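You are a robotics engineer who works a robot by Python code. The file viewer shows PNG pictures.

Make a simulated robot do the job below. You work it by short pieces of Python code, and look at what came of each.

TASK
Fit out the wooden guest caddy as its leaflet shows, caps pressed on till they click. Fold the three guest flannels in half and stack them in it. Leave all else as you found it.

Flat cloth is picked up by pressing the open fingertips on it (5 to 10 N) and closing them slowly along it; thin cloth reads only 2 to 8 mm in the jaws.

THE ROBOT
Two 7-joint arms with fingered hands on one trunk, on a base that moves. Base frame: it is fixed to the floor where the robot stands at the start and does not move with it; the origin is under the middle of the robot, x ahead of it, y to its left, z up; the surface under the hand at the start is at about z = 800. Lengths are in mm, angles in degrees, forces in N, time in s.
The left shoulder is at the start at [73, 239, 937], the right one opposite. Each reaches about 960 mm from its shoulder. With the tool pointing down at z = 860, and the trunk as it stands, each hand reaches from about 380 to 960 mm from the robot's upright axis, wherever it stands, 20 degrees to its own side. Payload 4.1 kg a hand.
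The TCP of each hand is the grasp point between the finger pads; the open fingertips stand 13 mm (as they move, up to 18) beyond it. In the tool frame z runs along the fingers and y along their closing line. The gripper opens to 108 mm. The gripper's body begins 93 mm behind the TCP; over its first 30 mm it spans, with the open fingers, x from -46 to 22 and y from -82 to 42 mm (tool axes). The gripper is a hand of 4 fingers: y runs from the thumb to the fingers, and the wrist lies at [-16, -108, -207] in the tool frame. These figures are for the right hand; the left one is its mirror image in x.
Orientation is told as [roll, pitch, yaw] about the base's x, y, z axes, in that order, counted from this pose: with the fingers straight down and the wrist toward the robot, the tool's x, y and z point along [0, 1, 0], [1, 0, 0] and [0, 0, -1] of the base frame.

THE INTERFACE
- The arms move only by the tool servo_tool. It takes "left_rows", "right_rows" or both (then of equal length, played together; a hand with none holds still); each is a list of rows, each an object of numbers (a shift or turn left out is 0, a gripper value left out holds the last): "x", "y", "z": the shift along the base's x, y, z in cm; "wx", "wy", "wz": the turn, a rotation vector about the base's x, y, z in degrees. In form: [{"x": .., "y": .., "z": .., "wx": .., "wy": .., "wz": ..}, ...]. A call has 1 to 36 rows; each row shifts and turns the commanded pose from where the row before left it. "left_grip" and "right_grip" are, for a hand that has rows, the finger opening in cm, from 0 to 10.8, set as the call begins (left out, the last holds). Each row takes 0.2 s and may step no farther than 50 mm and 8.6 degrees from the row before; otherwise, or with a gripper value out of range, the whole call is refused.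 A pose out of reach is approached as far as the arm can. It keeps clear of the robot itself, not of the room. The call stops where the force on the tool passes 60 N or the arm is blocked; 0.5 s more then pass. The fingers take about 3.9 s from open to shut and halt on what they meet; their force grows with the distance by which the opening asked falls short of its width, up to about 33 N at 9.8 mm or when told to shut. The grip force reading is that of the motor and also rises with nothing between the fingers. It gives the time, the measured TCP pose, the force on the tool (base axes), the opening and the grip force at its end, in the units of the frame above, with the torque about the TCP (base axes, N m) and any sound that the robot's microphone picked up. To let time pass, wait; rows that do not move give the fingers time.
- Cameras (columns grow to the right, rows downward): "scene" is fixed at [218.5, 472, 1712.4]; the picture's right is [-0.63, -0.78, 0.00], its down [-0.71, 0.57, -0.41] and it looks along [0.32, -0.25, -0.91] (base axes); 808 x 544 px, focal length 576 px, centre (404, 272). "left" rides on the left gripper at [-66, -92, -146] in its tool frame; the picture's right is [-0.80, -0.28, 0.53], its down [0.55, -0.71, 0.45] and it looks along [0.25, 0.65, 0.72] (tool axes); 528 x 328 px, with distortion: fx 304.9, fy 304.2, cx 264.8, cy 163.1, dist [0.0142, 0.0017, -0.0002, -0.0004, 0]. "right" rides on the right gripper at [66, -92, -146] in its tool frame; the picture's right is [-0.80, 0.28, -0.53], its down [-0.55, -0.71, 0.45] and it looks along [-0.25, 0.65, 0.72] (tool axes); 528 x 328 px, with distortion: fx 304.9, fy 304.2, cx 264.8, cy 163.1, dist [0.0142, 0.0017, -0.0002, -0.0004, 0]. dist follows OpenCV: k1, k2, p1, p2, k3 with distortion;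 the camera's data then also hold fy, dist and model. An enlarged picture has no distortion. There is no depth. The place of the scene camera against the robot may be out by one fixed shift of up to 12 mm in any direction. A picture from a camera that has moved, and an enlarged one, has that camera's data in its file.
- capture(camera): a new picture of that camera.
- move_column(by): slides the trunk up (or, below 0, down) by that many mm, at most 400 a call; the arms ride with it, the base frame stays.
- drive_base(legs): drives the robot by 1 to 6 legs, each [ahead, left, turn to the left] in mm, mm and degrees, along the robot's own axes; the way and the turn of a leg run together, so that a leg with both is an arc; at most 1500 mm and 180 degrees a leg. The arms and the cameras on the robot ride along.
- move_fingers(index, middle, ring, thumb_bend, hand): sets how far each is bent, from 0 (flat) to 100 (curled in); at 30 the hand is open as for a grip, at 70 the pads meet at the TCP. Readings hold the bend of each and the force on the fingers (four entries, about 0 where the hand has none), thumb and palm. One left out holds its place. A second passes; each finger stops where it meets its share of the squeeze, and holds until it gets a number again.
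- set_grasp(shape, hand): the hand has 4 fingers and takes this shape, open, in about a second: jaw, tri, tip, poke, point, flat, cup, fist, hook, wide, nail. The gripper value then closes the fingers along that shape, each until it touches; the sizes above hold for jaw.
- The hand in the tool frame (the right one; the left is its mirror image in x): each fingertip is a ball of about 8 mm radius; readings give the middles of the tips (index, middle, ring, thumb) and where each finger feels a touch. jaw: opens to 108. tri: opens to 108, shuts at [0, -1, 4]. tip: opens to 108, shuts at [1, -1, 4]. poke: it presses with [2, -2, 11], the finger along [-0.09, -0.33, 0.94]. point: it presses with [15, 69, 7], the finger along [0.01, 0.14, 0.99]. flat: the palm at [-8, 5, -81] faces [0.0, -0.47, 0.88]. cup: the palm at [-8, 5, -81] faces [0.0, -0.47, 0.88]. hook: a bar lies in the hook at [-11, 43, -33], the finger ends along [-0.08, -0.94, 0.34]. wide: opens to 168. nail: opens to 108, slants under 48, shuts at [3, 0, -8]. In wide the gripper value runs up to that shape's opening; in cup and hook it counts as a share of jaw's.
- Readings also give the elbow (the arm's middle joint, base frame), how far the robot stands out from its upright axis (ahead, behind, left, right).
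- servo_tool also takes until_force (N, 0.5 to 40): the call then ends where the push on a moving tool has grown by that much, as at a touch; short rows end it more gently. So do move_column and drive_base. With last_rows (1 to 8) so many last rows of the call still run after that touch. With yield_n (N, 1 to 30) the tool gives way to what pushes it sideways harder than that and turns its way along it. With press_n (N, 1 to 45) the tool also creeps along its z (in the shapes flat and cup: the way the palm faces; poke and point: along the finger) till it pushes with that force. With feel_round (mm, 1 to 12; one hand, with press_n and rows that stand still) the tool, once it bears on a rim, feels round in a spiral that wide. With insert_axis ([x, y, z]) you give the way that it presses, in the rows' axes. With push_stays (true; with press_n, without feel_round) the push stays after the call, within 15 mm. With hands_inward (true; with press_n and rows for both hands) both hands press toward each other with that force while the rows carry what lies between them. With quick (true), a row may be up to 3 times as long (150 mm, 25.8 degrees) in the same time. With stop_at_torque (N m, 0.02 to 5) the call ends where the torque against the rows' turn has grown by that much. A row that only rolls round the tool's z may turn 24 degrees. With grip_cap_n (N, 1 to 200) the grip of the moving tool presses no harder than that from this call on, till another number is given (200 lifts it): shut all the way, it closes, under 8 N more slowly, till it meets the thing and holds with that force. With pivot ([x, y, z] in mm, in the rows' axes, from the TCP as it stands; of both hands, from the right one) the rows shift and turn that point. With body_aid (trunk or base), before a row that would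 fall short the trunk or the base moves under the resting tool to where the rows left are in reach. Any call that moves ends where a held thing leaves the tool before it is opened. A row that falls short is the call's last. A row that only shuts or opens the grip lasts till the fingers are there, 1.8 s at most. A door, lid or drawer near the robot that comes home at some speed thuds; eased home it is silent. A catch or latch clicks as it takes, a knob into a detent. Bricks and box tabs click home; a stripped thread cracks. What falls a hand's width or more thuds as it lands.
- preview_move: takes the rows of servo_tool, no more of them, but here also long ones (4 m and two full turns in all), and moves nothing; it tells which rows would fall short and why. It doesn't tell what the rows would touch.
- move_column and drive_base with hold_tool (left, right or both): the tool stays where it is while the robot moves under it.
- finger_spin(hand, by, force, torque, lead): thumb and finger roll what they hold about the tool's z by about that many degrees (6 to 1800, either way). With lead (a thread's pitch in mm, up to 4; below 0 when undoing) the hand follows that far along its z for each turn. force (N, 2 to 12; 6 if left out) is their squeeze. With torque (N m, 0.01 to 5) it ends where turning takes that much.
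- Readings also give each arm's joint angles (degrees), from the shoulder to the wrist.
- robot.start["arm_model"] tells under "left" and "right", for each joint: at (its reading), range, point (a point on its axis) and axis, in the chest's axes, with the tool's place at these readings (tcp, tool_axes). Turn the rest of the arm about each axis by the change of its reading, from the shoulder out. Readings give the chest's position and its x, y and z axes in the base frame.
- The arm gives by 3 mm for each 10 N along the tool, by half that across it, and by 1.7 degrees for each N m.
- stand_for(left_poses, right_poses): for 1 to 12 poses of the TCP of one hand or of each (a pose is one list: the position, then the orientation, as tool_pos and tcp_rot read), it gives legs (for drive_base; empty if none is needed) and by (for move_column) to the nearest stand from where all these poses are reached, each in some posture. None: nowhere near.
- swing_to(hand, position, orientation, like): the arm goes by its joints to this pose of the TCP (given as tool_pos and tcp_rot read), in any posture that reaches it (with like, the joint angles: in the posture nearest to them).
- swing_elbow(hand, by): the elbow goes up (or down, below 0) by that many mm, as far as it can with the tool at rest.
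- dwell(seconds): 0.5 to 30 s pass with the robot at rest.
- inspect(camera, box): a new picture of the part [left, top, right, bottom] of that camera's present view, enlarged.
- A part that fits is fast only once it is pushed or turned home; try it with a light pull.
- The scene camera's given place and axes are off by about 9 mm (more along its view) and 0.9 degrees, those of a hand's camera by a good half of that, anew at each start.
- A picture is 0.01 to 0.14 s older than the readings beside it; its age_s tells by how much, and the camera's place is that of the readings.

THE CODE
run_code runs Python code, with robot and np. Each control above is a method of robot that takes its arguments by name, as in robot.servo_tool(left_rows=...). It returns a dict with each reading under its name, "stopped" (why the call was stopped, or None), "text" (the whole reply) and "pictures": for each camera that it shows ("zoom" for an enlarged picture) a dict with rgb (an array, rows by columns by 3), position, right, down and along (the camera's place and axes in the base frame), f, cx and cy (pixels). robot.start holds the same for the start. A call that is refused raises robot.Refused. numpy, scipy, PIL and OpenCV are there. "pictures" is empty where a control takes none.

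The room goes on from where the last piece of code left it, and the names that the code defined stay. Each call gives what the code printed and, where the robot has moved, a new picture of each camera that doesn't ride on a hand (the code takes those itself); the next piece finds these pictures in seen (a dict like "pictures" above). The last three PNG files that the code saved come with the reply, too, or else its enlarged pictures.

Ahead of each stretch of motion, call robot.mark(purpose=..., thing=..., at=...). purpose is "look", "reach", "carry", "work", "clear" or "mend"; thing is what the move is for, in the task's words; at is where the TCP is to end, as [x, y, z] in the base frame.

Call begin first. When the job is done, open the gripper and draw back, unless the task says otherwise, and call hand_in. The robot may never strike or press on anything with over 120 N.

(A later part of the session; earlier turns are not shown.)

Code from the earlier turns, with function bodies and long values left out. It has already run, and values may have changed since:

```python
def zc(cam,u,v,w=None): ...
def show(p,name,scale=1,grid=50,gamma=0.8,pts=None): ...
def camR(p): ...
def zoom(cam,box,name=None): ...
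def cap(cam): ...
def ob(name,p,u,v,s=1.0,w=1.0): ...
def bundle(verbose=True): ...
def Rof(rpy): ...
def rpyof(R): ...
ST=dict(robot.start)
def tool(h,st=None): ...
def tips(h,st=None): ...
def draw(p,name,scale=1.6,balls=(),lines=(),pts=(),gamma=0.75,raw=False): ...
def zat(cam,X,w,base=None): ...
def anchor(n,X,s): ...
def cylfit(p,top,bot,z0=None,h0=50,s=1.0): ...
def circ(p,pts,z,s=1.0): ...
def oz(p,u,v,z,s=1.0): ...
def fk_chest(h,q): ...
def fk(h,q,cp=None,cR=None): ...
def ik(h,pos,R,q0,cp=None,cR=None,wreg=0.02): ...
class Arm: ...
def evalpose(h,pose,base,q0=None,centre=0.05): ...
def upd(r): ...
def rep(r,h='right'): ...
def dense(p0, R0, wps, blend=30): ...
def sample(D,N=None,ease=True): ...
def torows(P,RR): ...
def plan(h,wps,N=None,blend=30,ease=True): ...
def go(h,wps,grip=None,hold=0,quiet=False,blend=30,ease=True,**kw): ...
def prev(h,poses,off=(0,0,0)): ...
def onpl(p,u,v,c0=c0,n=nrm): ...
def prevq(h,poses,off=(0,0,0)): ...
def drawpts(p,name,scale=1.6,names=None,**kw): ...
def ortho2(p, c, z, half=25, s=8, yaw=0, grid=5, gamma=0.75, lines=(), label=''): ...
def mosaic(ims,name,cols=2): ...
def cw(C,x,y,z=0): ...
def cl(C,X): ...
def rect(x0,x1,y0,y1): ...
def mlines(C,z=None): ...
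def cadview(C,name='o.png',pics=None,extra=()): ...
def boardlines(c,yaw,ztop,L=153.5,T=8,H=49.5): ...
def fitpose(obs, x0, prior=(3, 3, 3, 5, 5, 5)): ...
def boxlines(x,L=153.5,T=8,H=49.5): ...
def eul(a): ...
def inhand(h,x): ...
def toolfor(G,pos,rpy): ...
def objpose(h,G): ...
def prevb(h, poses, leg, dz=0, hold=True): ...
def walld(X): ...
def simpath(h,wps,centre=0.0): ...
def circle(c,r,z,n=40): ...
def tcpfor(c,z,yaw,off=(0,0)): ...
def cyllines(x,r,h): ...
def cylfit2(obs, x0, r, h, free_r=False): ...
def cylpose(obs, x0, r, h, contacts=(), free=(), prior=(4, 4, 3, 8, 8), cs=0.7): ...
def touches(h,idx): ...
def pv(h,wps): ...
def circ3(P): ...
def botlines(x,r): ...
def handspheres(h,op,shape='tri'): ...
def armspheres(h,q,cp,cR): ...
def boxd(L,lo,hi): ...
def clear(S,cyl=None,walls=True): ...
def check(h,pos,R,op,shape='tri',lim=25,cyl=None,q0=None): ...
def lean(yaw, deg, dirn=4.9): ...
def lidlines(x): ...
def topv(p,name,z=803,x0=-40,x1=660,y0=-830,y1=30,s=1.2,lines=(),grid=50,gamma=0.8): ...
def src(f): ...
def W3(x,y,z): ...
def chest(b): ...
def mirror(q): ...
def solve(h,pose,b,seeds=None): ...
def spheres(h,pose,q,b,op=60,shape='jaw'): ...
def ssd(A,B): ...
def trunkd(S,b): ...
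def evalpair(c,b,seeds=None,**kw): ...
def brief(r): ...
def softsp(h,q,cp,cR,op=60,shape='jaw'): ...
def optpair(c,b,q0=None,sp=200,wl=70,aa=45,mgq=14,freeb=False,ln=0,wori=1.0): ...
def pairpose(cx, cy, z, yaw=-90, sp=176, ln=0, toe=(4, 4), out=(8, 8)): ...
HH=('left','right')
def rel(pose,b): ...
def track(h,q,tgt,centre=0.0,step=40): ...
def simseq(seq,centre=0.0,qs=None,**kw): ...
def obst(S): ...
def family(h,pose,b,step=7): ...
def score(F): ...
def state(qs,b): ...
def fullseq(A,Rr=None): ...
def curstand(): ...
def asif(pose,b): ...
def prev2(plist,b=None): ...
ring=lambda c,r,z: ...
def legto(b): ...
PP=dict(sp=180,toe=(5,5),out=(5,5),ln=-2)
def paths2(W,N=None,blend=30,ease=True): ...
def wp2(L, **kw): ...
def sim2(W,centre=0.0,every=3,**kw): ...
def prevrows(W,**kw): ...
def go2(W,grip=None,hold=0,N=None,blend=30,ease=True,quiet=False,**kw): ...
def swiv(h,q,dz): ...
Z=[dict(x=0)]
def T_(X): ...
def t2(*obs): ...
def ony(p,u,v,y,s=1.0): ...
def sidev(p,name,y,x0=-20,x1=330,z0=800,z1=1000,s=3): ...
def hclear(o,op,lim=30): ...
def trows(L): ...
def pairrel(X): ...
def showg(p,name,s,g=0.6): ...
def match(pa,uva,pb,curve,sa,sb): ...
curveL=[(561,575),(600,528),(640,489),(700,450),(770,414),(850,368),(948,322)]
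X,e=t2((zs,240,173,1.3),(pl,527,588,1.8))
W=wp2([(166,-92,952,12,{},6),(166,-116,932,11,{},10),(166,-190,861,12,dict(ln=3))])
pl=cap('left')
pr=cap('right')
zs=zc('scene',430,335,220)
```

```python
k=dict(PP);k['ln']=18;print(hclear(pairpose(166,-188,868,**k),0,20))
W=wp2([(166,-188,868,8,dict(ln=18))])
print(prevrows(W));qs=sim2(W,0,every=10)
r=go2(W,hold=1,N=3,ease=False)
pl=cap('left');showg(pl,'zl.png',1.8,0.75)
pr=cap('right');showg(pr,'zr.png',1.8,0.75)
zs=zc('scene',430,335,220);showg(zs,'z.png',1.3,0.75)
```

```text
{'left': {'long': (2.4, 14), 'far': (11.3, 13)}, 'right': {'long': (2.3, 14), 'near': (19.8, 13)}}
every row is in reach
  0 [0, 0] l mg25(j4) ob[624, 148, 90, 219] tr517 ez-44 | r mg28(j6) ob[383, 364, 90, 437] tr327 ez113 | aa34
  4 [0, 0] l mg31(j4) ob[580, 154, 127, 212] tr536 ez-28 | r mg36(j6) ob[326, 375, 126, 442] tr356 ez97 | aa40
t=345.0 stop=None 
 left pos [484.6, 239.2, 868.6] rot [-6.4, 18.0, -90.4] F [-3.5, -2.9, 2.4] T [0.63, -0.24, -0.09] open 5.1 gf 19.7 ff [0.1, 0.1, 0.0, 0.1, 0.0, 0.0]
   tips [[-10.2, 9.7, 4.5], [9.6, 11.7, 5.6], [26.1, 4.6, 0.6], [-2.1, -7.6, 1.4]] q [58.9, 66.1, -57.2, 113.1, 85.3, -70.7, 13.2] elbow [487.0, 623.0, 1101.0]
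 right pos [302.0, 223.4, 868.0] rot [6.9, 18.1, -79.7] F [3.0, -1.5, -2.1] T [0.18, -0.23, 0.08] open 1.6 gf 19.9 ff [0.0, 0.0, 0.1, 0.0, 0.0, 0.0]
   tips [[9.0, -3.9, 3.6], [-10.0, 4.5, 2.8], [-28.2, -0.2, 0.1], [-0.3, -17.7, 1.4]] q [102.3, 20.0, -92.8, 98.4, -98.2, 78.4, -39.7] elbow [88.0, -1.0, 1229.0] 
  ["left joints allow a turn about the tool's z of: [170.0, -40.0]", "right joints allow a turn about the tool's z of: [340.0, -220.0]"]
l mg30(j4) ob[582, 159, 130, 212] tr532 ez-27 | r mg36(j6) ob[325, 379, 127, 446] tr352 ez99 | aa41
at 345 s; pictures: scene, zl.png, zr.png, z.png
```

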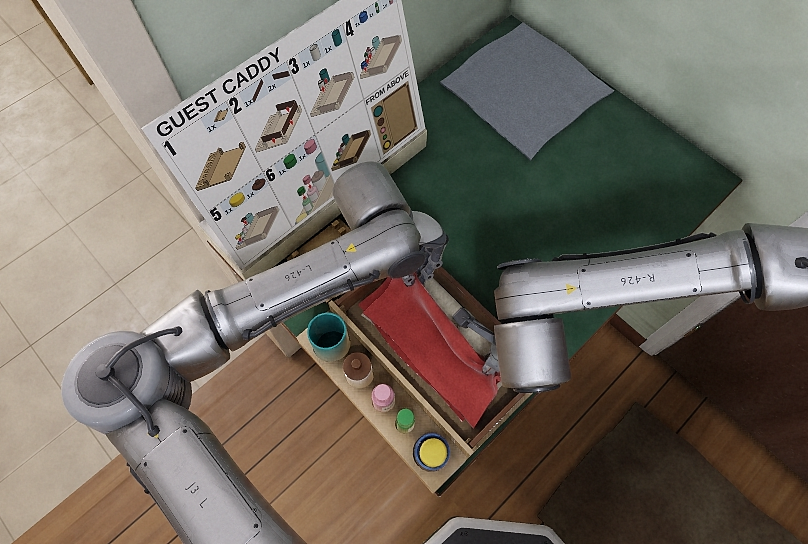

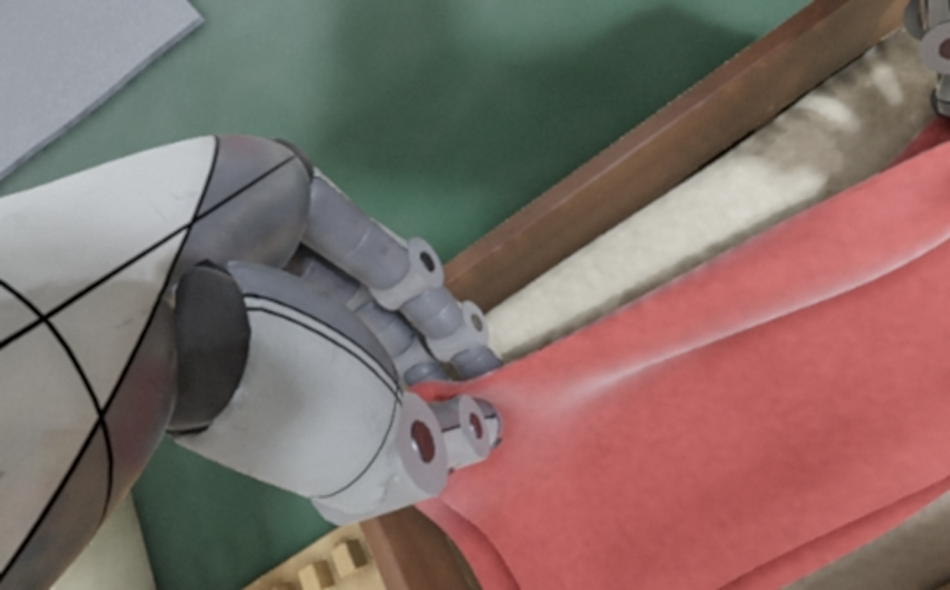

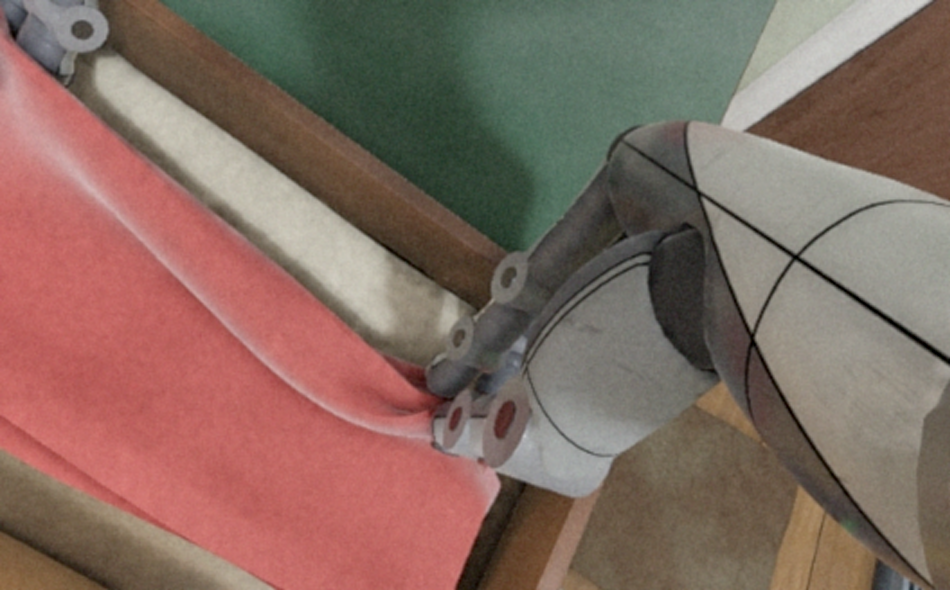

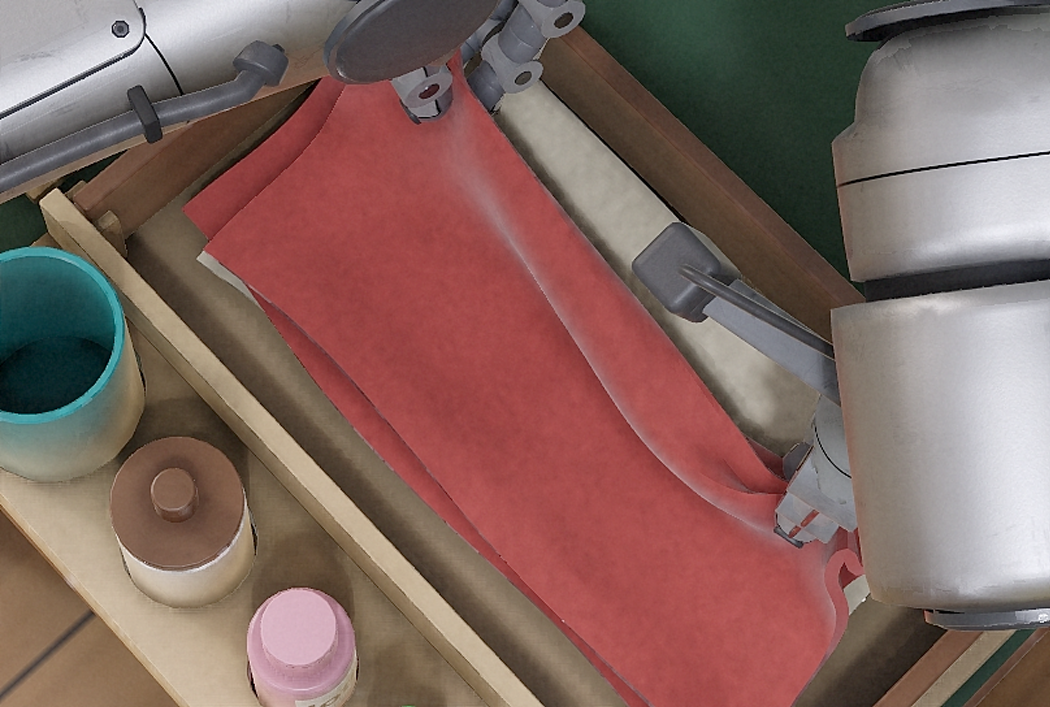

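```python
robot.mark(purpose='clear',thing='red flannel',at=[float(v) for v in pairpose(166,-205,918,**PP)['right'][0]])
rows=trows([(0,2.5),(0,2.5),(0,3),(0,3),(-1,3),(-2,4),(-3,6),(-4,9),(-4,11),(-3,7)])
r=upd(robot.servo_tool(left_rows=rows,right_rows=rows,left_grip=5.0,right_grip=5.0));rep(r,'both')
pl=cap('left');showg(pl,'zl.png',1.6,0.75)
pr=cap('right');showg(pr,'zr.png',1.6,0.75)
zs=zc('scene',440,340,240);showg(zs,'z.png',1.3,0.75)
```

```text
t=347.5 stop=None 
 left pos [486.0, 222.1, 919.3] rot [-6.4, 18.0, -90.4] F [-0.9, -3.0, 0.2] T [0.5, -0.07, -0.18] open 49.3 gf 0.0 ff [0.0, 0.0, 0.0, 0.0, 0.1, 0.0]
   tips [[-9.2, 32.6, 4.3], [10.2, 32.9, 5.5], [26.7, 32.5, 0.4], [3.3, -33.0, 3.4]] q [64.1, 65.3, -55.2, 111.3, 89.6, -75.4, 13.7] elbow [490.0, 605.0, 1123.0]
 right pos [303.3, 205.2, 918.3] rot [6.9, 18.2, -79.7] F [-0.7, 0.7, -2.3] T [-0.15, -0.33, 0.04] open 50.2 gf 0.2 ff [0.0, 0.0, 0.1, 0.0, 0.0, 0.0]
   tips [[9.9, 32.9, 4.9], [-9.9, 32.7, 3.8], [-28.3, 32.6, -0.4], [-3.5, -33.4, 2.6]] q [105.2, 24.7, -89.9, 99.0, -94.1, 80.5, -44.3] elbow [68.0, -14.0, 1259.0] 
  ["left joints allow a turn about the tool's z of: [160.0, -40.0]", "right joints allow a turn about the tool's z of: [330.0, -90.0]"]
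at 347 s; pictures: scene, zl.png, zr.png, z.png
```

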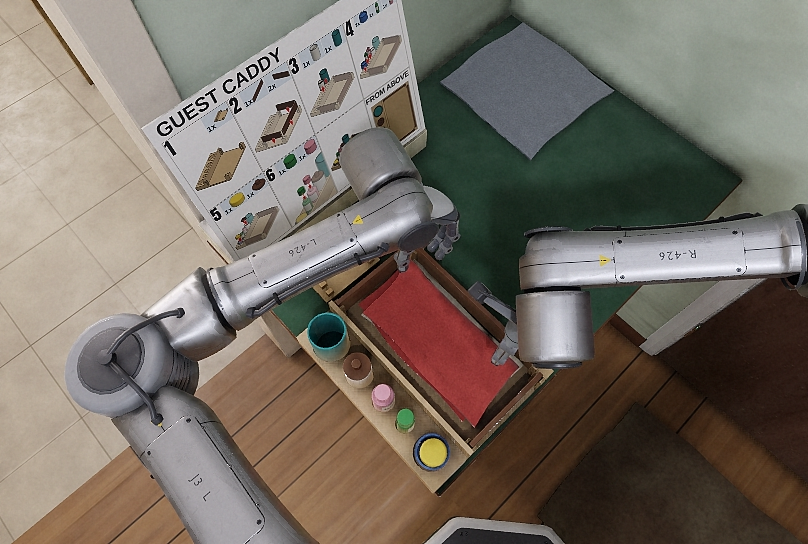

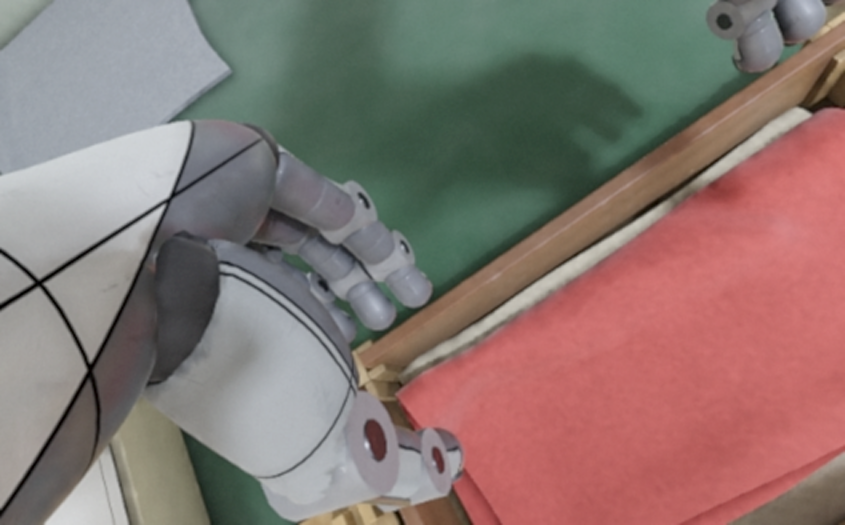

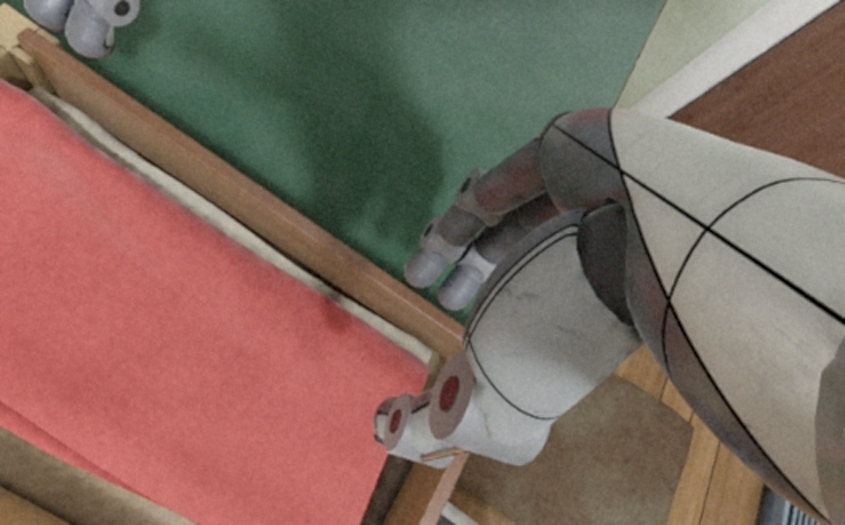

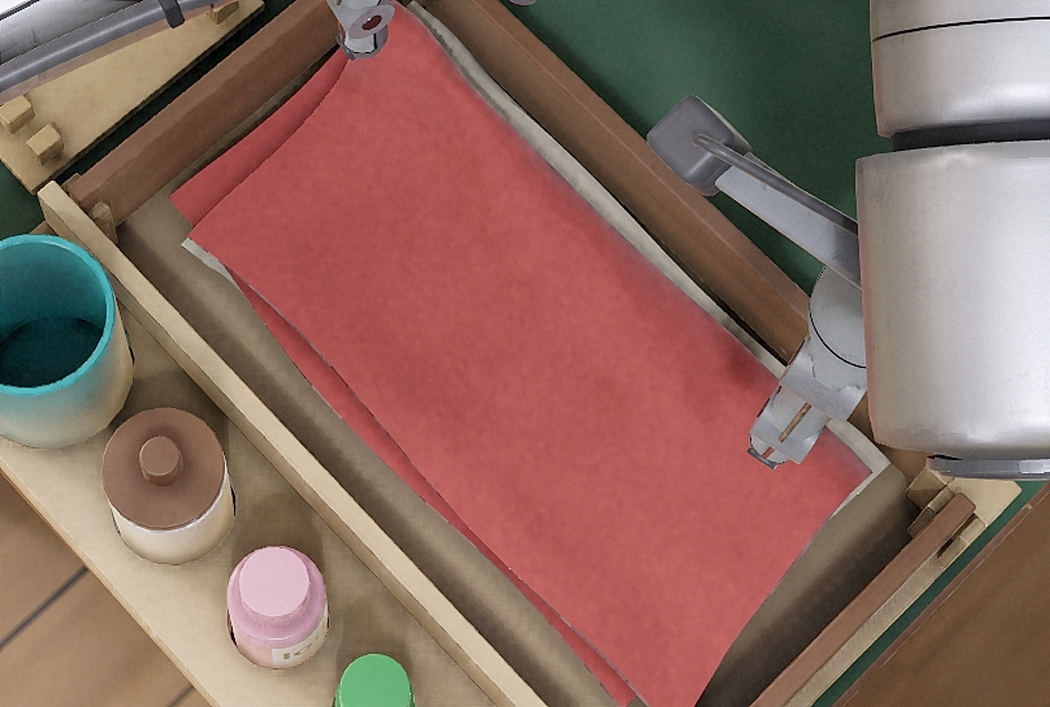

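```python
zg=zc('scene',528,88,230)
topv(zg,'top.png',z=803,x0=270,x1=600,y0=-830,y1=-500,s=2.6)
for toe,out,sp in [((5,5),(5,5),174),((-3,-3),(7,7),180),((0,0),(6,6),180),((-4,-4),(8,8),180)]:
    k=dict(PP);k.update(toe=toe,out=out,sp=sp);print(toe,out,sp)
    b=curstand();simseq([('cad_hi',(166,-92,952),b),('cad_lo',(166,-188,868),b)],0,None,**k)
Pc=(-284.7,-60.2,-57,1131)
def lpose(x,y,z,yaw,out=5,ln=-1.2):
    return (W3(x,y,z),pairpose(0,0,0,yaw=yaw,sp=0,toe=(0,0),out=(out,out),ln=ln)['left'][1])
def rpose(x,y,z,yaw,out=5,ln=-1.2):
    return (W3(x,y,z),pairpose(0,0,0,yaw=yaw,sp=0,toe=(0,0),out=(out,out),ln=ln)['right'][1])
qs={h:np.array(ST[h+'_joint angles'],float) for h in HH}
for n,lp,rp in [('over',lpose(352,-612,880,-80),rpose(-40,-590,920,-85)),('press',lpose(352,-612,814,-80),rpose(-40,-590,920,-85)),('mid',lpose(230,-520,814,-80),rpose(-40,-590,920,-85)),('end',lpose(110,-430,814,-80),rpose(-40,-590,920,-85))]:
    qs['left'],e1=track('left',qs['left'],rel(lp,Pc));qs['right'],e2=track('right',qs['right'],rel(rp,Pc));print(n,round(e1),round(e2),state(qs,Pc))
k=dict(PP);k.update(toe=(-3,-3),out=(7,7),sp=180)
q2=simseq([('hover',(189,-489,860),Pc),('pinch',(189,-489,814),Pc),('up',(189,-489,985),Pc)],0,qs,**k)
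```

```text
(5, 5) (5, 5) 174
  cad_hi  e[0, 0] l mg13(j4) ob[732, 175, 165, 224] tr492 ez51 | r mg19(j6) ob[467, 383, 165, 433] tr294 ez169 | aa21
  cad_lo  e[0, 0] l mg23(j4) ob[636, 151, 86, 224] tr509 ez-47 | r mg27(j6) ob[404, 360, 86, 433] tr324 ez125 | aa25
(-3, -3) (7, 7) 180
  cad_hi  e[0, 0] l mg11(j4) ob[736, 180, 163, 228] tr486 ez54 | r mg17(j6) ob[473, 377, 163, 427] tr298 ez166 | aa13
  cad_lo  e[0, 0] l mg22(j4) ob[640, 156, 84, 226] tr503 ez-49 | r mg25(j6) ob[409, 355, 84, 428] tr326 ez121 | aa18
(0, 0) (6, 6) 180
  cad_hi  e[0, 0] l mg12(j4) ob[735, 178, 164, 226] tr489 ez53 | r mg17(j6) ob[470, 379, 164, 430] tr297 ez167 | aa17
  cad_lo  e[0, 0] l mg22(j4) ob[639, 154, 85, 226] tr506 ez-48 | r mg25(j6) ob[407, 357, 85, 430] tr325 ez122 | aa21
(-4, -4) (8, 8) 180
  cad_hi  e[0, 0] l mg12(j4) ob[737, 178, 163, 227] tr488 ez55 | r mg17(j6) ob[473, 378, 163, 429] tr297 ez166 | aa15
  cad_lo  e[0, 0] l mg22(j4) ob[641, 154, 83, 227] tr505 ez-48 | r mg25(j6) ob[409, 356, 83, 430] tr324 ez122 | aa21
over 0 0 l mg60(j6) ob[219, 107, 111, 154] tr515 ez-63 | r mg34(j4) ob[109, 521, 237, 573] tr400 ez159 | aa211
press 0 0 l mg65(j6) ob[219, 90, 83, 154] tr506 ez-96 | r mg34(j4) ob[109, 521, 237, 573] tr400 ez159 | aa219
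mid 0 0 l mg34(j4) ob[311, 104, 36, 191] tr508 ez-118 | r mg34(j4) ob[109, 521, 237, 573] tr400 ez159 | aa146
end 0 0 l mg9(j4) ob[401, 103, 2, 200] tr364 ez-152 | r mg34(j4) ob[109, 521, 237, 573] tr400 ez159 | aa126
  hover   e[0, 0] l mg35(j4) ob[339, 101, 95, 171] tr540 ez-59 | r mg29(j6) ob[179, 348, 165, 421] tr403 ez91 | aa24
  pinch   e[0, 0] l mg37(j4) ob[339, 99, 70, 177] tr534 ez-84 | r mg31(j6) ob[182, 334, 119, 419] tr403 ez60 | aa24
  up      e[0, 0] l mg32(j4) ob[339, 113, 161, 165] tr546 ez6 | r mg24(j6) ob[183, 390, 271, 428] tr402 ez167 | aa24
at 347 s; pictures: top.png
```

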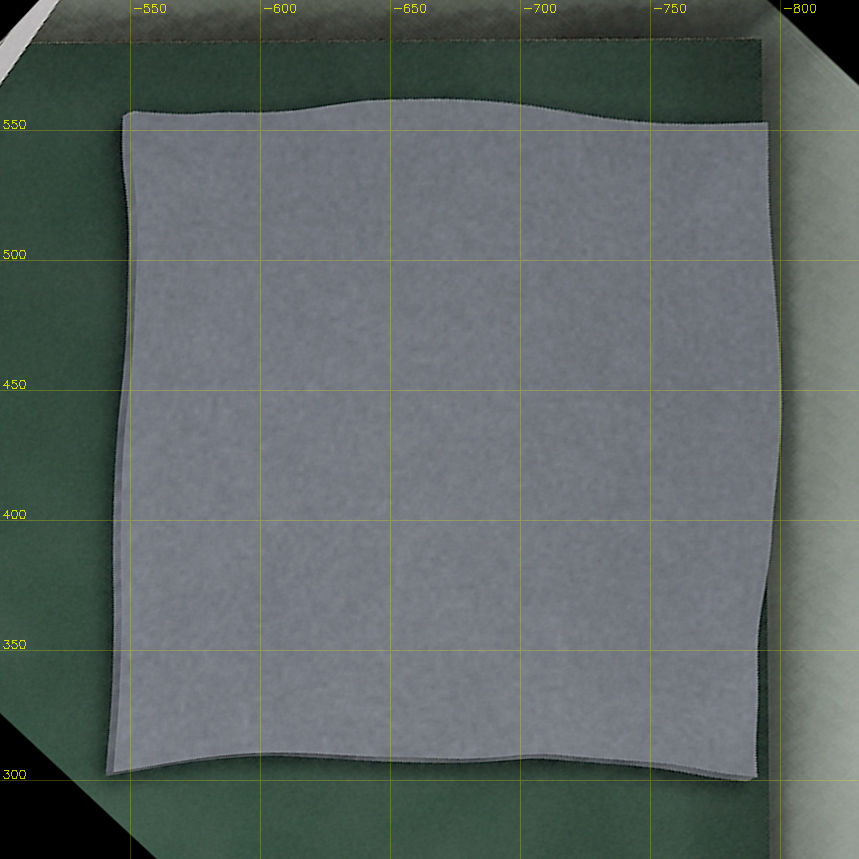

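```python
k=dict(PP);k.update(toe=(0,0),out=(6,6),sp=180)
for Pc in [(-284.7,-60.2,-57,1131),(-295,-25,-56,1131)]:
  print(Pc)
  qs={h:np.array(ST[h+'_joint angles'],float) for h in HH};rp=rpose(-55,-570,915,-88)
  for n,lp in [('over',lpose(345,-640,880,-88)),('press',lpose(345,-640,814,-88)),('mid',lpose(240,-603,814,-88)),('end',lpose(135,-566,814,-88))]:
    qs['left'],e1=track('left',qs['left'],rel(lp,Pc));qs['right'],e2=track('right',qs['right'],rel(rp,Pc));print(' ',n,round(e1),round(e2),state(qs,Pc))
  q2=simseq([('hover',(221,-597,860),Pc),('pinch',(221,-597,814),Pc),('up',(221,-580,985),Pc)],0,qs,**k)
  print(prev2([{'left':lpose(345,-640,880,-88),'right':rp},{'left':lpose(345,-640,810,-88),'right':rp},{'left':lpose(135,-566,810,-88),'right':rp},pairpose(221,-597,860,**k),pairpose(221,-597,810,**k)],Pc))
```

```text
(-284.7, -60.2, -57, 1131)
  over 0 0 l mg59(j6) ob[188, 116, 131, 145] tr505 ez-58 | r mg30(j4) ob[112, 520, 235, 578] tr376 ez161 | aa234
  press 0 0 l mg61(j4) ob[188, 101, 99, 145] tr495 ez-90 | r mg30(j4) ob[112, 520, 235, 578] tr376 ez161 | aa239
  mid 0 0 l mg52(j4) ob[225, 126, 66, 212] tr505 ez-108 | r mg30(j4) ob[112, 520, 235, 578] tr376 ez161 | aa141
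  end 0 0 l mg35(j4) ob[262, 124, 37, 217] tr474 ez-134 | r mg30(j4) ob[112, 520, 235, 578] tr376 ez161 | aa69
  hover   e[0, 0] l mg60(j4) ob[230, 112, 104, 171] tr519 ez-64 | r mg39(j6) ob[160, 350, 166, 407] tr426 ez78 | aa25
  pinch   e[0, 0] l mg63(j4) ob[229, 100, 83, 171] tr512 ez-87 | r mg39(j2) ob[163, 338, 120, 405] tr425 ez49 | aa25
  up      e[0, 0] l mg53(j6) ob[246, 129, 160, 171] tr530 ez0 | r mg32(j6) ob[169, 382, 291, 412] tr414 ez153 | aa25
every row is in reach
(-295, -25, -56, 1131)
  over 0 0 l mg46(j4) ob[187, 116, 144, 145] tr484 ez-46 | r mg35(j4) ob[139, 526, 235, 583] tr412 ez155 | aa230
  press 0 0 l mg39(j4) ob[188, 101, 114, 145] tr471 ez-75 | r mg35(j4) ob[139, 526, 235, 583] tr412 ez155 | aa225
  mid 0 0 l mg63(j4) ob[225, 155, 76, 238] tr496 ez-96 | r mg35(j4) ob[139, 526, 235, 583] tr412 ez155 | aa138
  end 0 0 l mg43(j4) ob[262, 146, 47, 236] tr494 ez-119 | r mg35(j4) ob[139, 526, 235, 583] tr412 ez155 | aa66
  hover   e[0, 0] l mg64(j6) ob[230, 112, 115, 171] tr506 ez-54 | r mg41(j6) ob[189, 350, 166, 413] tr432 ez70 | aa25
  pinch   e[0, 0] l mg64(j2) ob[230, 100, 95, 171] tr500 ez-77 | r mg40(j2) ob[192, 338, 120, 411] tr431 ez41 | aa25
  up      e[0, 0] l mg55(j6) ob[246, 140, 170, 171] tr519 ez9 | r mg34(j6) ob[196, 382, 291, 418] tr422 ez144 | aa25
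every row is in reach
at 347 s; pictures: scene
```

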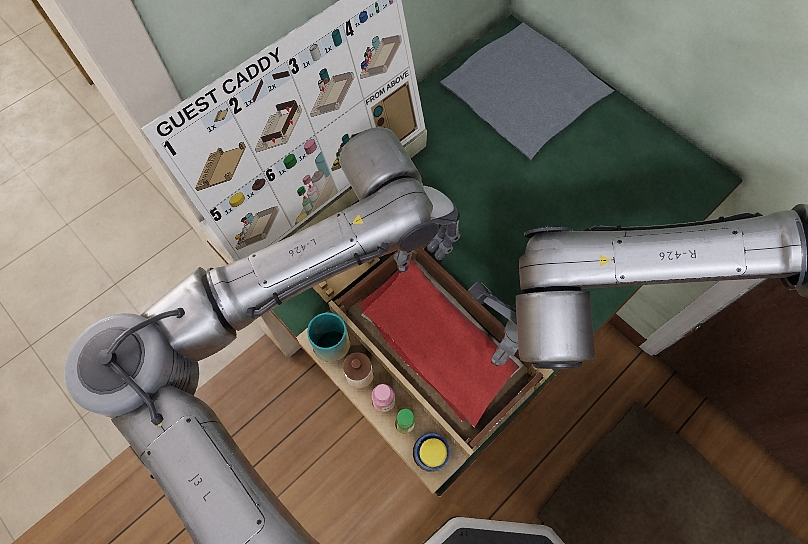

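```python
GP=(345,-642);GE=(165,-592)
lp=lpose(*GP,821,-88)
robot.mark(purpose='reach',thing='grey flannel',at=[float(v) for v in lp[0]])
r=upd(robot.drive_base(legs=[legto((-302,-25,-56,1130))]));print(r['stopped'],np.round(curstand(),1))
for h in HH: print(T_(tool(h)[0]))
b=curstand();qs={h:np.array(ST[h+'_joint angles'],float) for h in HH}
for rp in (tool('right'),rpose(-15,-520,915,-88,6)):
  q=dict(qs)
  for n,l in [('press',lpose(*GP,814,-88)),('end',lpose(*GE,814,-88))]:
    q['left'],e1=track('left',q['left'],rel(l,b));q['right'],e2=track('right',q['right'],rel(rp,b));print(' ',n,round(e1),round(e2),state(q,b))
```

```text
None [-301.   -26.8  -56.1 1131.1]
[230.1, -392.8, 920.0]
[48.0, -367.4, 918.8]
  press 0 0 l mg36(j4) ob[186, 103, 118, 145] tr469 ez-72 | r mg34(j6) ob[188, 419, 200, 474] tr364 ez126 | aa50
  end 0 0 l mg51(j4) ob[236, 158, 62, 245] tr493 ez-110 | r mg34(j6) ob[188, 419, 200, 474] tr364 ez126 | aa28
  press 0 0 l mg36(j4) ob[186, 103, 118, 145] tr469 ez-72 | r mg34(j6) ob[158, 481, 226, 541] tr387 ez155 | aa152
  end 0 0 l mg51(j4) ob[236, 158, 62, 245] tr493 ez-110 | r mg34(j6) ob[158, 481, 226, 541] tr387 ez155 | aa52
at 349 s; pictures: scene
```

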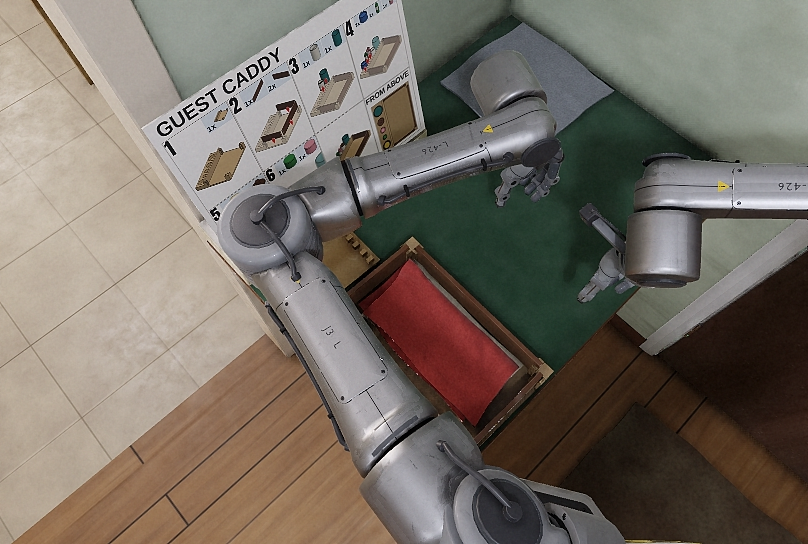

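```python
l1=lpose(GP[0]-8,GP[1]+12,885,-88);rp=rpose(-25,-565,905,-89,6)
W={'left':[(l1[0],l1[1],40,45),(lp[0],lp[1],20)],'right':[(rp[0],rp[1],25)]}
print(prevrows(W));qs=sim2(W,0,every=3)
r=go2(W,grip=64,hold=1)
print([T_(X) for X in tips('left')])
show(cap('left'),'left.png',1.6)
```

```text
every row is in reach
  0 [0, 0] l mg33(j4) ob[369, 129, 147, 185] tr541 ez-7 | r mg34(j6) ob[189, 419, 201, 474] tr364 ez127 | aa42
  3 [0, 0] l mg44(j6) ob[315, 134, 128, 196] tr532 ez-26 | r mg34(j6) ob[176, 435, 209, 491] tr373 ez134 | aa86
  6 [0, 0] l mg52(j6) ob[246, 123, 120, 174] tr513 ez-43 | r mg35(j6) ob[163, 455, 224, 513] tr387 ez141 | aa145
  9 [0, 0] l mg50(j4) ob[195, 111, 134, 149] tr487 ez-55 | r mg36(j6) ob[152, 476, 224, 535] tr405 ez145 | aa178
  12 [0, 0] l mg38(j4) ob[187, 103, 121, 144] tr472 ez-68 | r mg37(j6) ob[145, 495, 219, 553] tr421 ez147 | aa191
t=353.2 stop=None 
 left pos [609.6, -207.1, 820.7] rot [-5.2, -1.1, -83.3] F [-0.8, -2.0, 0.9] T [0.39, -0.19, -0.07] open 62.7 gf 0.1 ff [0.1, 0.0, 0.0, 0.1, 0.0, 0.0]
   tips [[-10.0, 39.0, 4.6], [10.9, 39.2, 4.6], [27.2, 39.9, 0.3], [4.3, -39.7, 3.1]] q [70.3, 30.3, -54.2, 43.5, 82.3, -52.0, -11.7] elbow [448.0, 204.0, 1058.0]
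 right pos [235.0, -161.3, 904.7] rot [6.1, -1.2, -84.2] F [0.5, 0.2, -2.2] T [-0.19, -0.07, -0.17] open 62.7 gf 0.1 ff [0.0, 0.1, 0.0, 0.0, 0.1, 0.0]
   tips [[8.4, 40.3, 3.9], [-9.9, 41.2, 3.4], [-28.3, 39.3, 0.3], [-4.0, -39.5, 3.1]] q [104.8, 40.6, -100.9, 104.4, -113.0, 78.4, -54.6] elbow [-65.0, -195.0, 1277.0] 
  ["left joints allow a turn about the tool's z of: [0.0, -80.0]", "right joints allow a turn about the tool's z of: [270.0, -70.0]"]
l mg41(j4) ob[187, 106, 119, 146] tr475 ez-70 | r mg36(j6) ob[142, 498, 222, 557] tr417 ez146 | aa195
[[335.6, -681.7, 817.8], [356.4, -681.3, 815.9], [373.0, -681.4, 818.7], [347.4, -602.6, 816.5]]
at 353 s; pictures: scene, left.png
```

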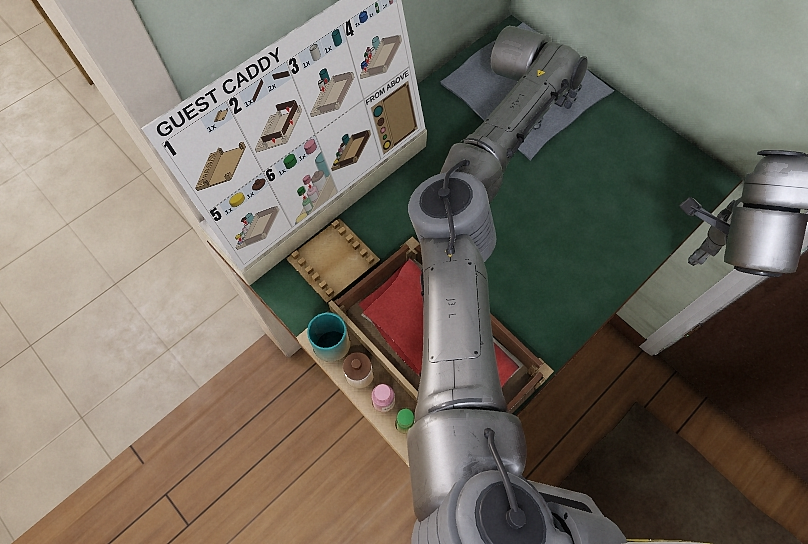

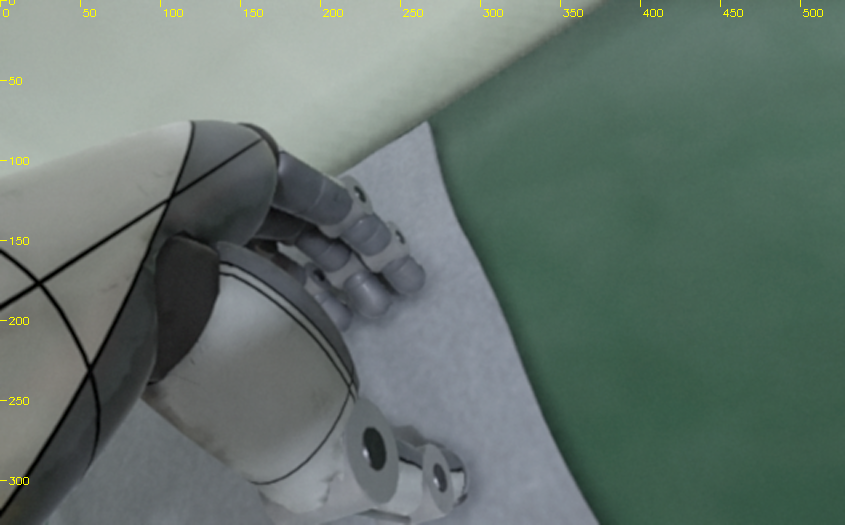

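```python
le=lpose(*GE,814,-88)
robot.mark(purpose='work',thing='grey flannel',at=[float(v) for v in le[0]])
d=(le[0]-lp[0])/10;w=np.array([.3,.65]+[1]*12+[.65,.3]);w/=w.sum()
rows=Z*6+[dict(x=float(d[0]*s),y=float(d[1]*s)) for s in w]
r=upd(robot.servo_tool(left_rows=rows,press_n=7));rep(r,'left')
print(state({h:np.array(ST[h+'_joint angles']) for h in HH},curstand()))
show(cap('left'),'left.png',1.6);show(cap('right'),'right.png',1.6)
topv(zc('scene',570,150,300),'top.png',z=803,x0=60,x1=460,y0=-810,y1=-430,s=2.4)
```

```text
t=358.1 stop=None 
 left pos [426.2, -172.2, 813.8] rot [-4.7, -1.1, -83.2] F [4.1, -2.3, 6.7] T [0.68, 0.06, -0.29] open 64.6 gf 0.1 ff [0.0, 0.1, 0.0, 0.0, 0.0, 0.0]
   tips [[-10.0, 39.0, 4.6], [9.0, 39.6, 3.8], [27.2, 39.9, 0.3], [4.3, -39.7, 3.1]] q [57.1, 38.3, -58.0, 92.8, 51.9, -57.4, 33.5] elbow [474.0, 287.0, 997.0] 
  ["left joints allow a turn about the tool's z of: [80.0, -70.0]"]
l mg51(j4) ob[237, 160, 43, 253] tr485 ez-131 | r mg36(j6) ob[143, 498, 222, 557] tr417 ez146 | aa46
at 358 s; pictures: scene, left.png, right.png, top.png
```

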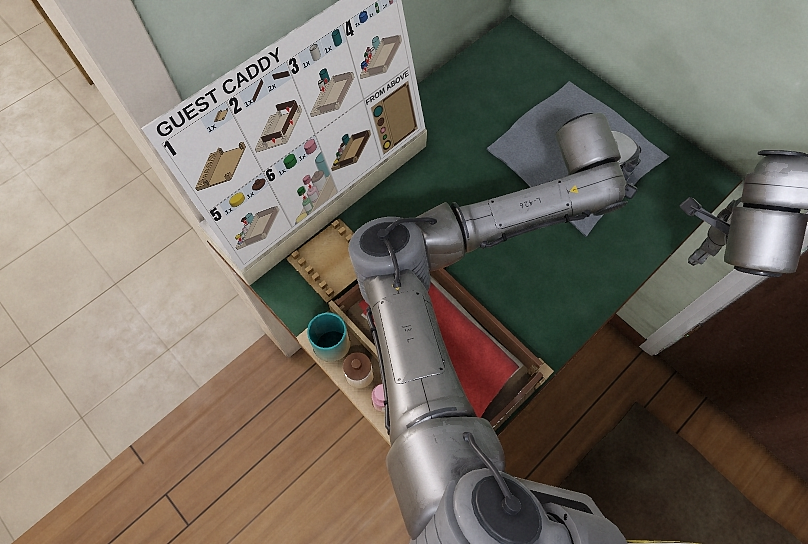

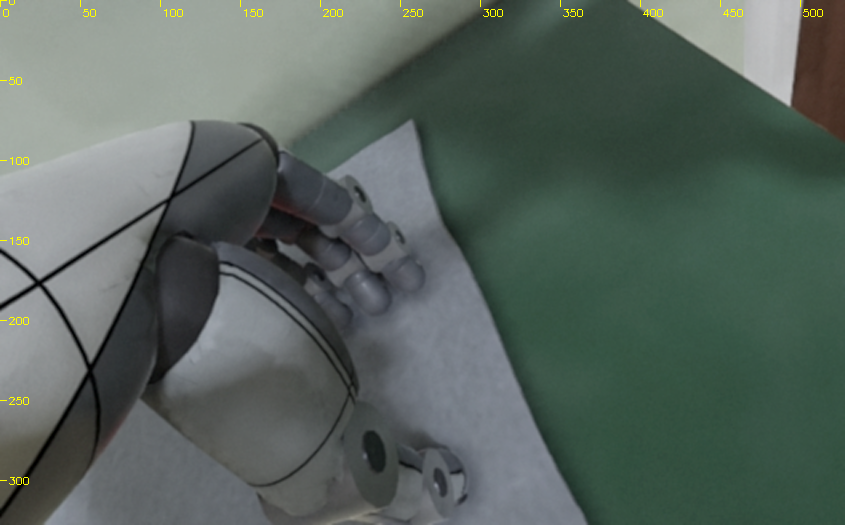

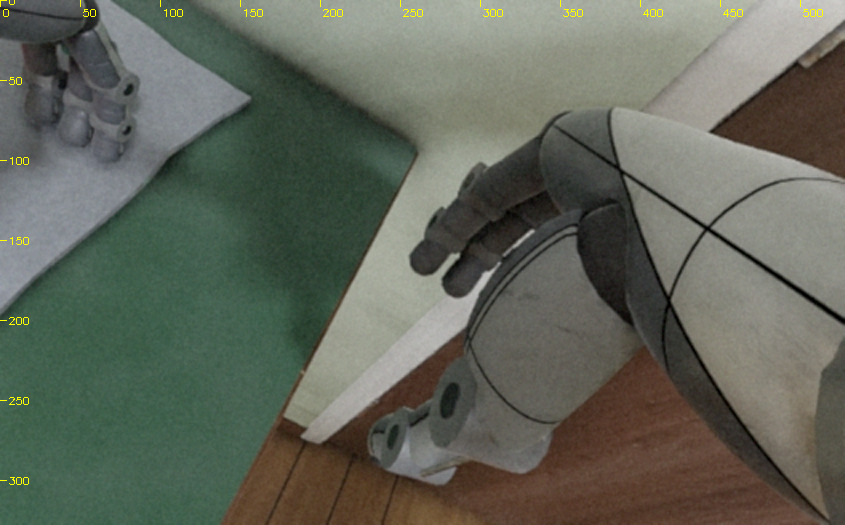

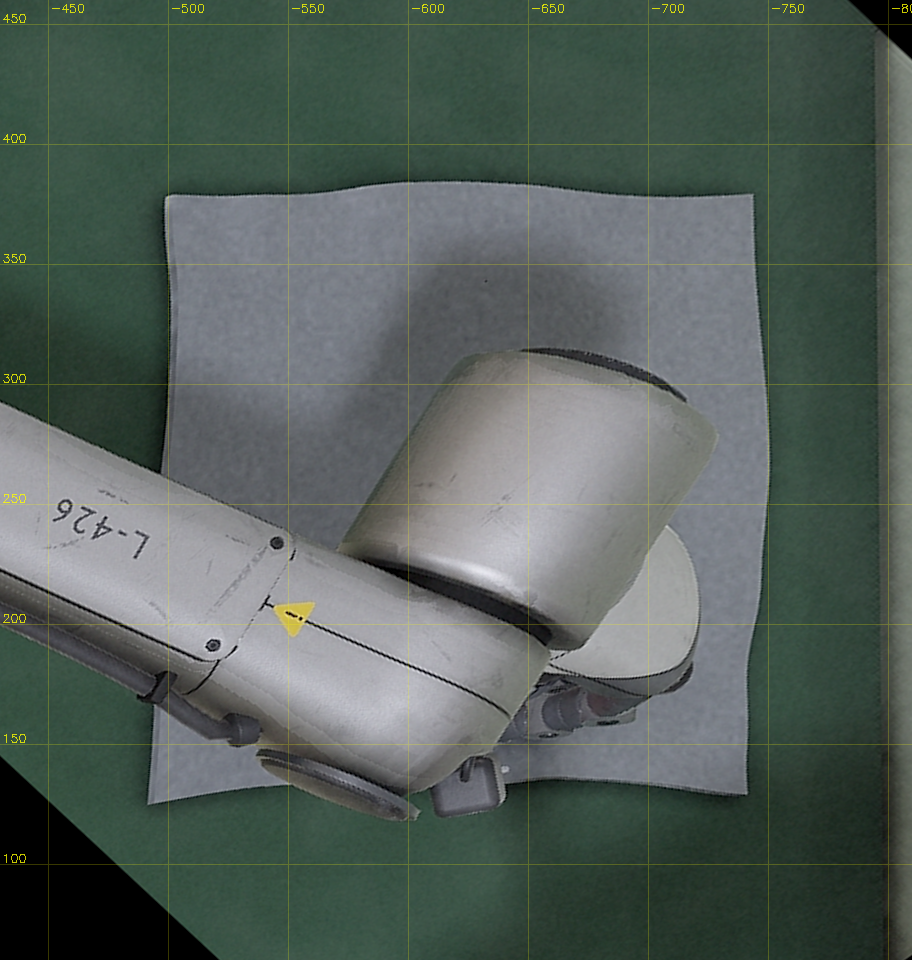

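```python
PP.update(toe=(0,0),out=(6,6),sp=178,ln=-1.2)
GC=(256,-620.4);GY=-91.6
o=pairpose(*GC,821,yaw=GY,**PP);o1=pairpose(GC[0]-5,GC[1],855,yaw=GY,**PP)
robot.mark(purpose='reach',thing='grey flannel',at=[float(v) for v in o['left'][0]])
t,R=tool('left')
W={'left':[(t+[0,0,38],None,14,22),(o1['left'][0],o1['left'][1],30,25),(o['left'][0],o['left'][1],14)],
   'right':[(W3(-15,-570,900),None,4,3),(o1['right'][0],o1['right'][1],30,25),(o['right'][0],o['right'][1],14)]}
print(prevrows(W));qs=sim2(W,0,every=2)
Pp=paths2(W);print([round(np.linalg.norm((a-b)[:2])) for a,b in zip(Pp['left'][0],Pp['right'][0])])
```

```text
every row is in reach
  0 [0, 0] l mg51(j4) ob[236, 160, 42, 254] tr485 ez-132 | r mg36(j6) ob[143, 495, 219, 554] tr420 ez144 | aa45
  2 [0, 0] l mg50(j4) ob[236, 160, 50, 251] tr488 ez-123 | r mg37(j6) ob[143, 491, 216, 550] tr424 ez142 | aa33
  4 [0, 0] l mg53(j4) ob[232, 159, 66, 245] tr494 ez-106 | r mg37(j6) ob[147, 471, 206, 529] tr442 ez132 | aa23
  6 [0, 0] l mg59(j6) ob[222, 161, 80, 243] tr497 ez-93 | r mg39(j6) ob[159, 425, 191, 481] tr452 ez110 | aa18
  8 [0, 0] l mg60(j6) ob[213, 137, 99, 193] tr496 ez-79 | r mg40(j6) ob[178, 375, 178, 434] tr438 ez83 | aa20
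  10 [0, 0] l mg50(j4) ob[204, 98, 124, 142] tr488 ez-66 | r mg37(j2) ob[184, 325, 163, 391] tr418 ez50 | aa29
  12 [0, 0] l mg44(j4) ob[204, 86, 116, 134] tr482 ez-74 | r mg34(j2) ob[182, 308, 136, 382] tr411 ez28 | aa27
  13 [0, 0] l mg43(j4) ob[203, 85, 114, 133] tr480 ez-75 | r mg33(j2) ob[182, 306, 130, 381] tr410 ez23 | aa27
[192, 190, 187, 187, 187, 186, 185, 184, 183, 182, 180, 178, 178, 178]
at 358 s; pictures: scene
```

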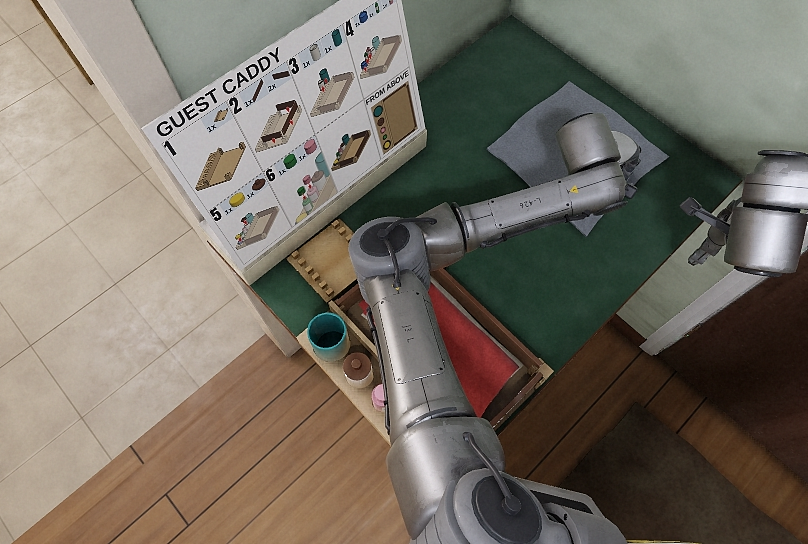

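```python
W={'left':[(t+[0,0,38],None,14,22),(o1['left'][0],o1['left'][1],30,25),(o['left'][0]+[1,0,2],o['left'][1],14)],
   'right':[(W3(-22,-568,904),None,1.0,2),(o1['right'][0],o1['right'][1],34,25),(o['right'][0],o['right'][1],18)]}
qs=sim2(W,0,every=2)
r=go2(W,hold=1)
for h in HH: print(h,[T_(X) for X in tips(h)])
show(cap('left'),'left.png',1.6);show(cap('right'),'right.png',1.6)
topv(zc('scene',570,150,300),'top.png',z=803,x0=60,x1=460,y0=-810,y1=-430,s=2.4)
```

```text
0 [0, 0] l mg51(j4) ob[236, 160, 42, 254] tr485 ez-132 | r mg36(j6) ob[143, 495, 219, 554] tr420 ez144 | aa45
  2 [0, 0] l mg50(j4) ob[236, 160, 51, 250] tr488 ez-122 | r mg36(j6) ob[143, 495, 219, 553] tr422 ez144 | aa36
  4 [0, 0] l mg54(j4) ob[230, 159, 68, 244] tr495 ez-104 | r mg37(j6) ob[146, 476, 210, 533] tr439 ez135 | aa35
  6 [0, 0] l mg59(j6) ob[220, 162, 84, 235] tr497 ez-90 | r mg39(j6) ob[160, 424, 192, 479] tr452 ez110 | aa27
  8 [0, 0] l mg59(j6) ob[210, 124, 107, 176] tr494 ez-75 | r mg41(j6) ob[182, 367, 176, 426] tr435 ez78 | aa29
  10 [0, 0] l mg47(j4) ob[203, 91, 122, 136] tr485 ez-68 | r mg35(j2) ob[183, 316, 154, 385] tr414 ez41 | aa29
  12 [0, 0] l mg43(j4) ob[203, 84, 116, 132] tr480 ez-74 | r mg33(j2) ob[182, 306, 130, 381] tr410 ez24 | aa28
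t=361.7 stop=None 
 left pos [608.0, -188.3, 820.0] rot [-6.2, -1.2, -86.7] F [-1.3, -0.8, 1.8] T [0.34, -0.22, 0.07] open 65.6 gf 0.1 ff [0.0, 0.0, 0.1, 0.1, 0.1, 0.1]
   tips [[-10.0, 39.0, 4.6], [9.0, 39.6, 3.8], [27.2, 39.9, 0.3], [4.3, -39.7, 3.1]] q [67.6, 32.9, -50.5, 48.3, 82.6, -54.8, -14.6] elbow [460.0, 225.0, 1049.0]
 right pos [430.8, -197.7, 820.7] rot [5.9, -1.0, -86.6] F [0.0, -0.9, 0.2] T [0.32, -0.22, -0.07] open 62.7 gf 0.0 ff [0.0, 0.0, 0.0, 0.0, 0.0, 0.0]
   tips [[8.4, 40.3, 3.9], [-9.9, 41.2, 3.4], [-28.3, 39.3, 0.3], [-4.0, -39.5, 3.1]] q [94.5, 11.6, -98.4, 49.8, -111.4, 70.2, -76.3] elbow [78.0, -112.0, 1158.0] 
  ["left joints allow a turn about the tool's z of: [0.0, -20.0]", "right joints allow a turn about the tool's z of: [30.0, -70.0]"]
l mg46(j4) ob[204, 87, 110, 135] tr481 ez-79 | r mg34(j2) ob[183, 309, 133, 383] tr413 ez27 | aa27
left [[333.2, -662.2, 817.3], [352.1, -663.4, 816.1], [370.6, -664.2, 817.6], [349.7, -584.0, 815.6]]
right [[175.0, -658.4, 818.4], [156.8, -658.8, 817.0], [138.2, -656.4, 818.2], [164.7, -578.3, 816.5]]
at 362 s; pictures: scene, left.png, right.png, top.png
```

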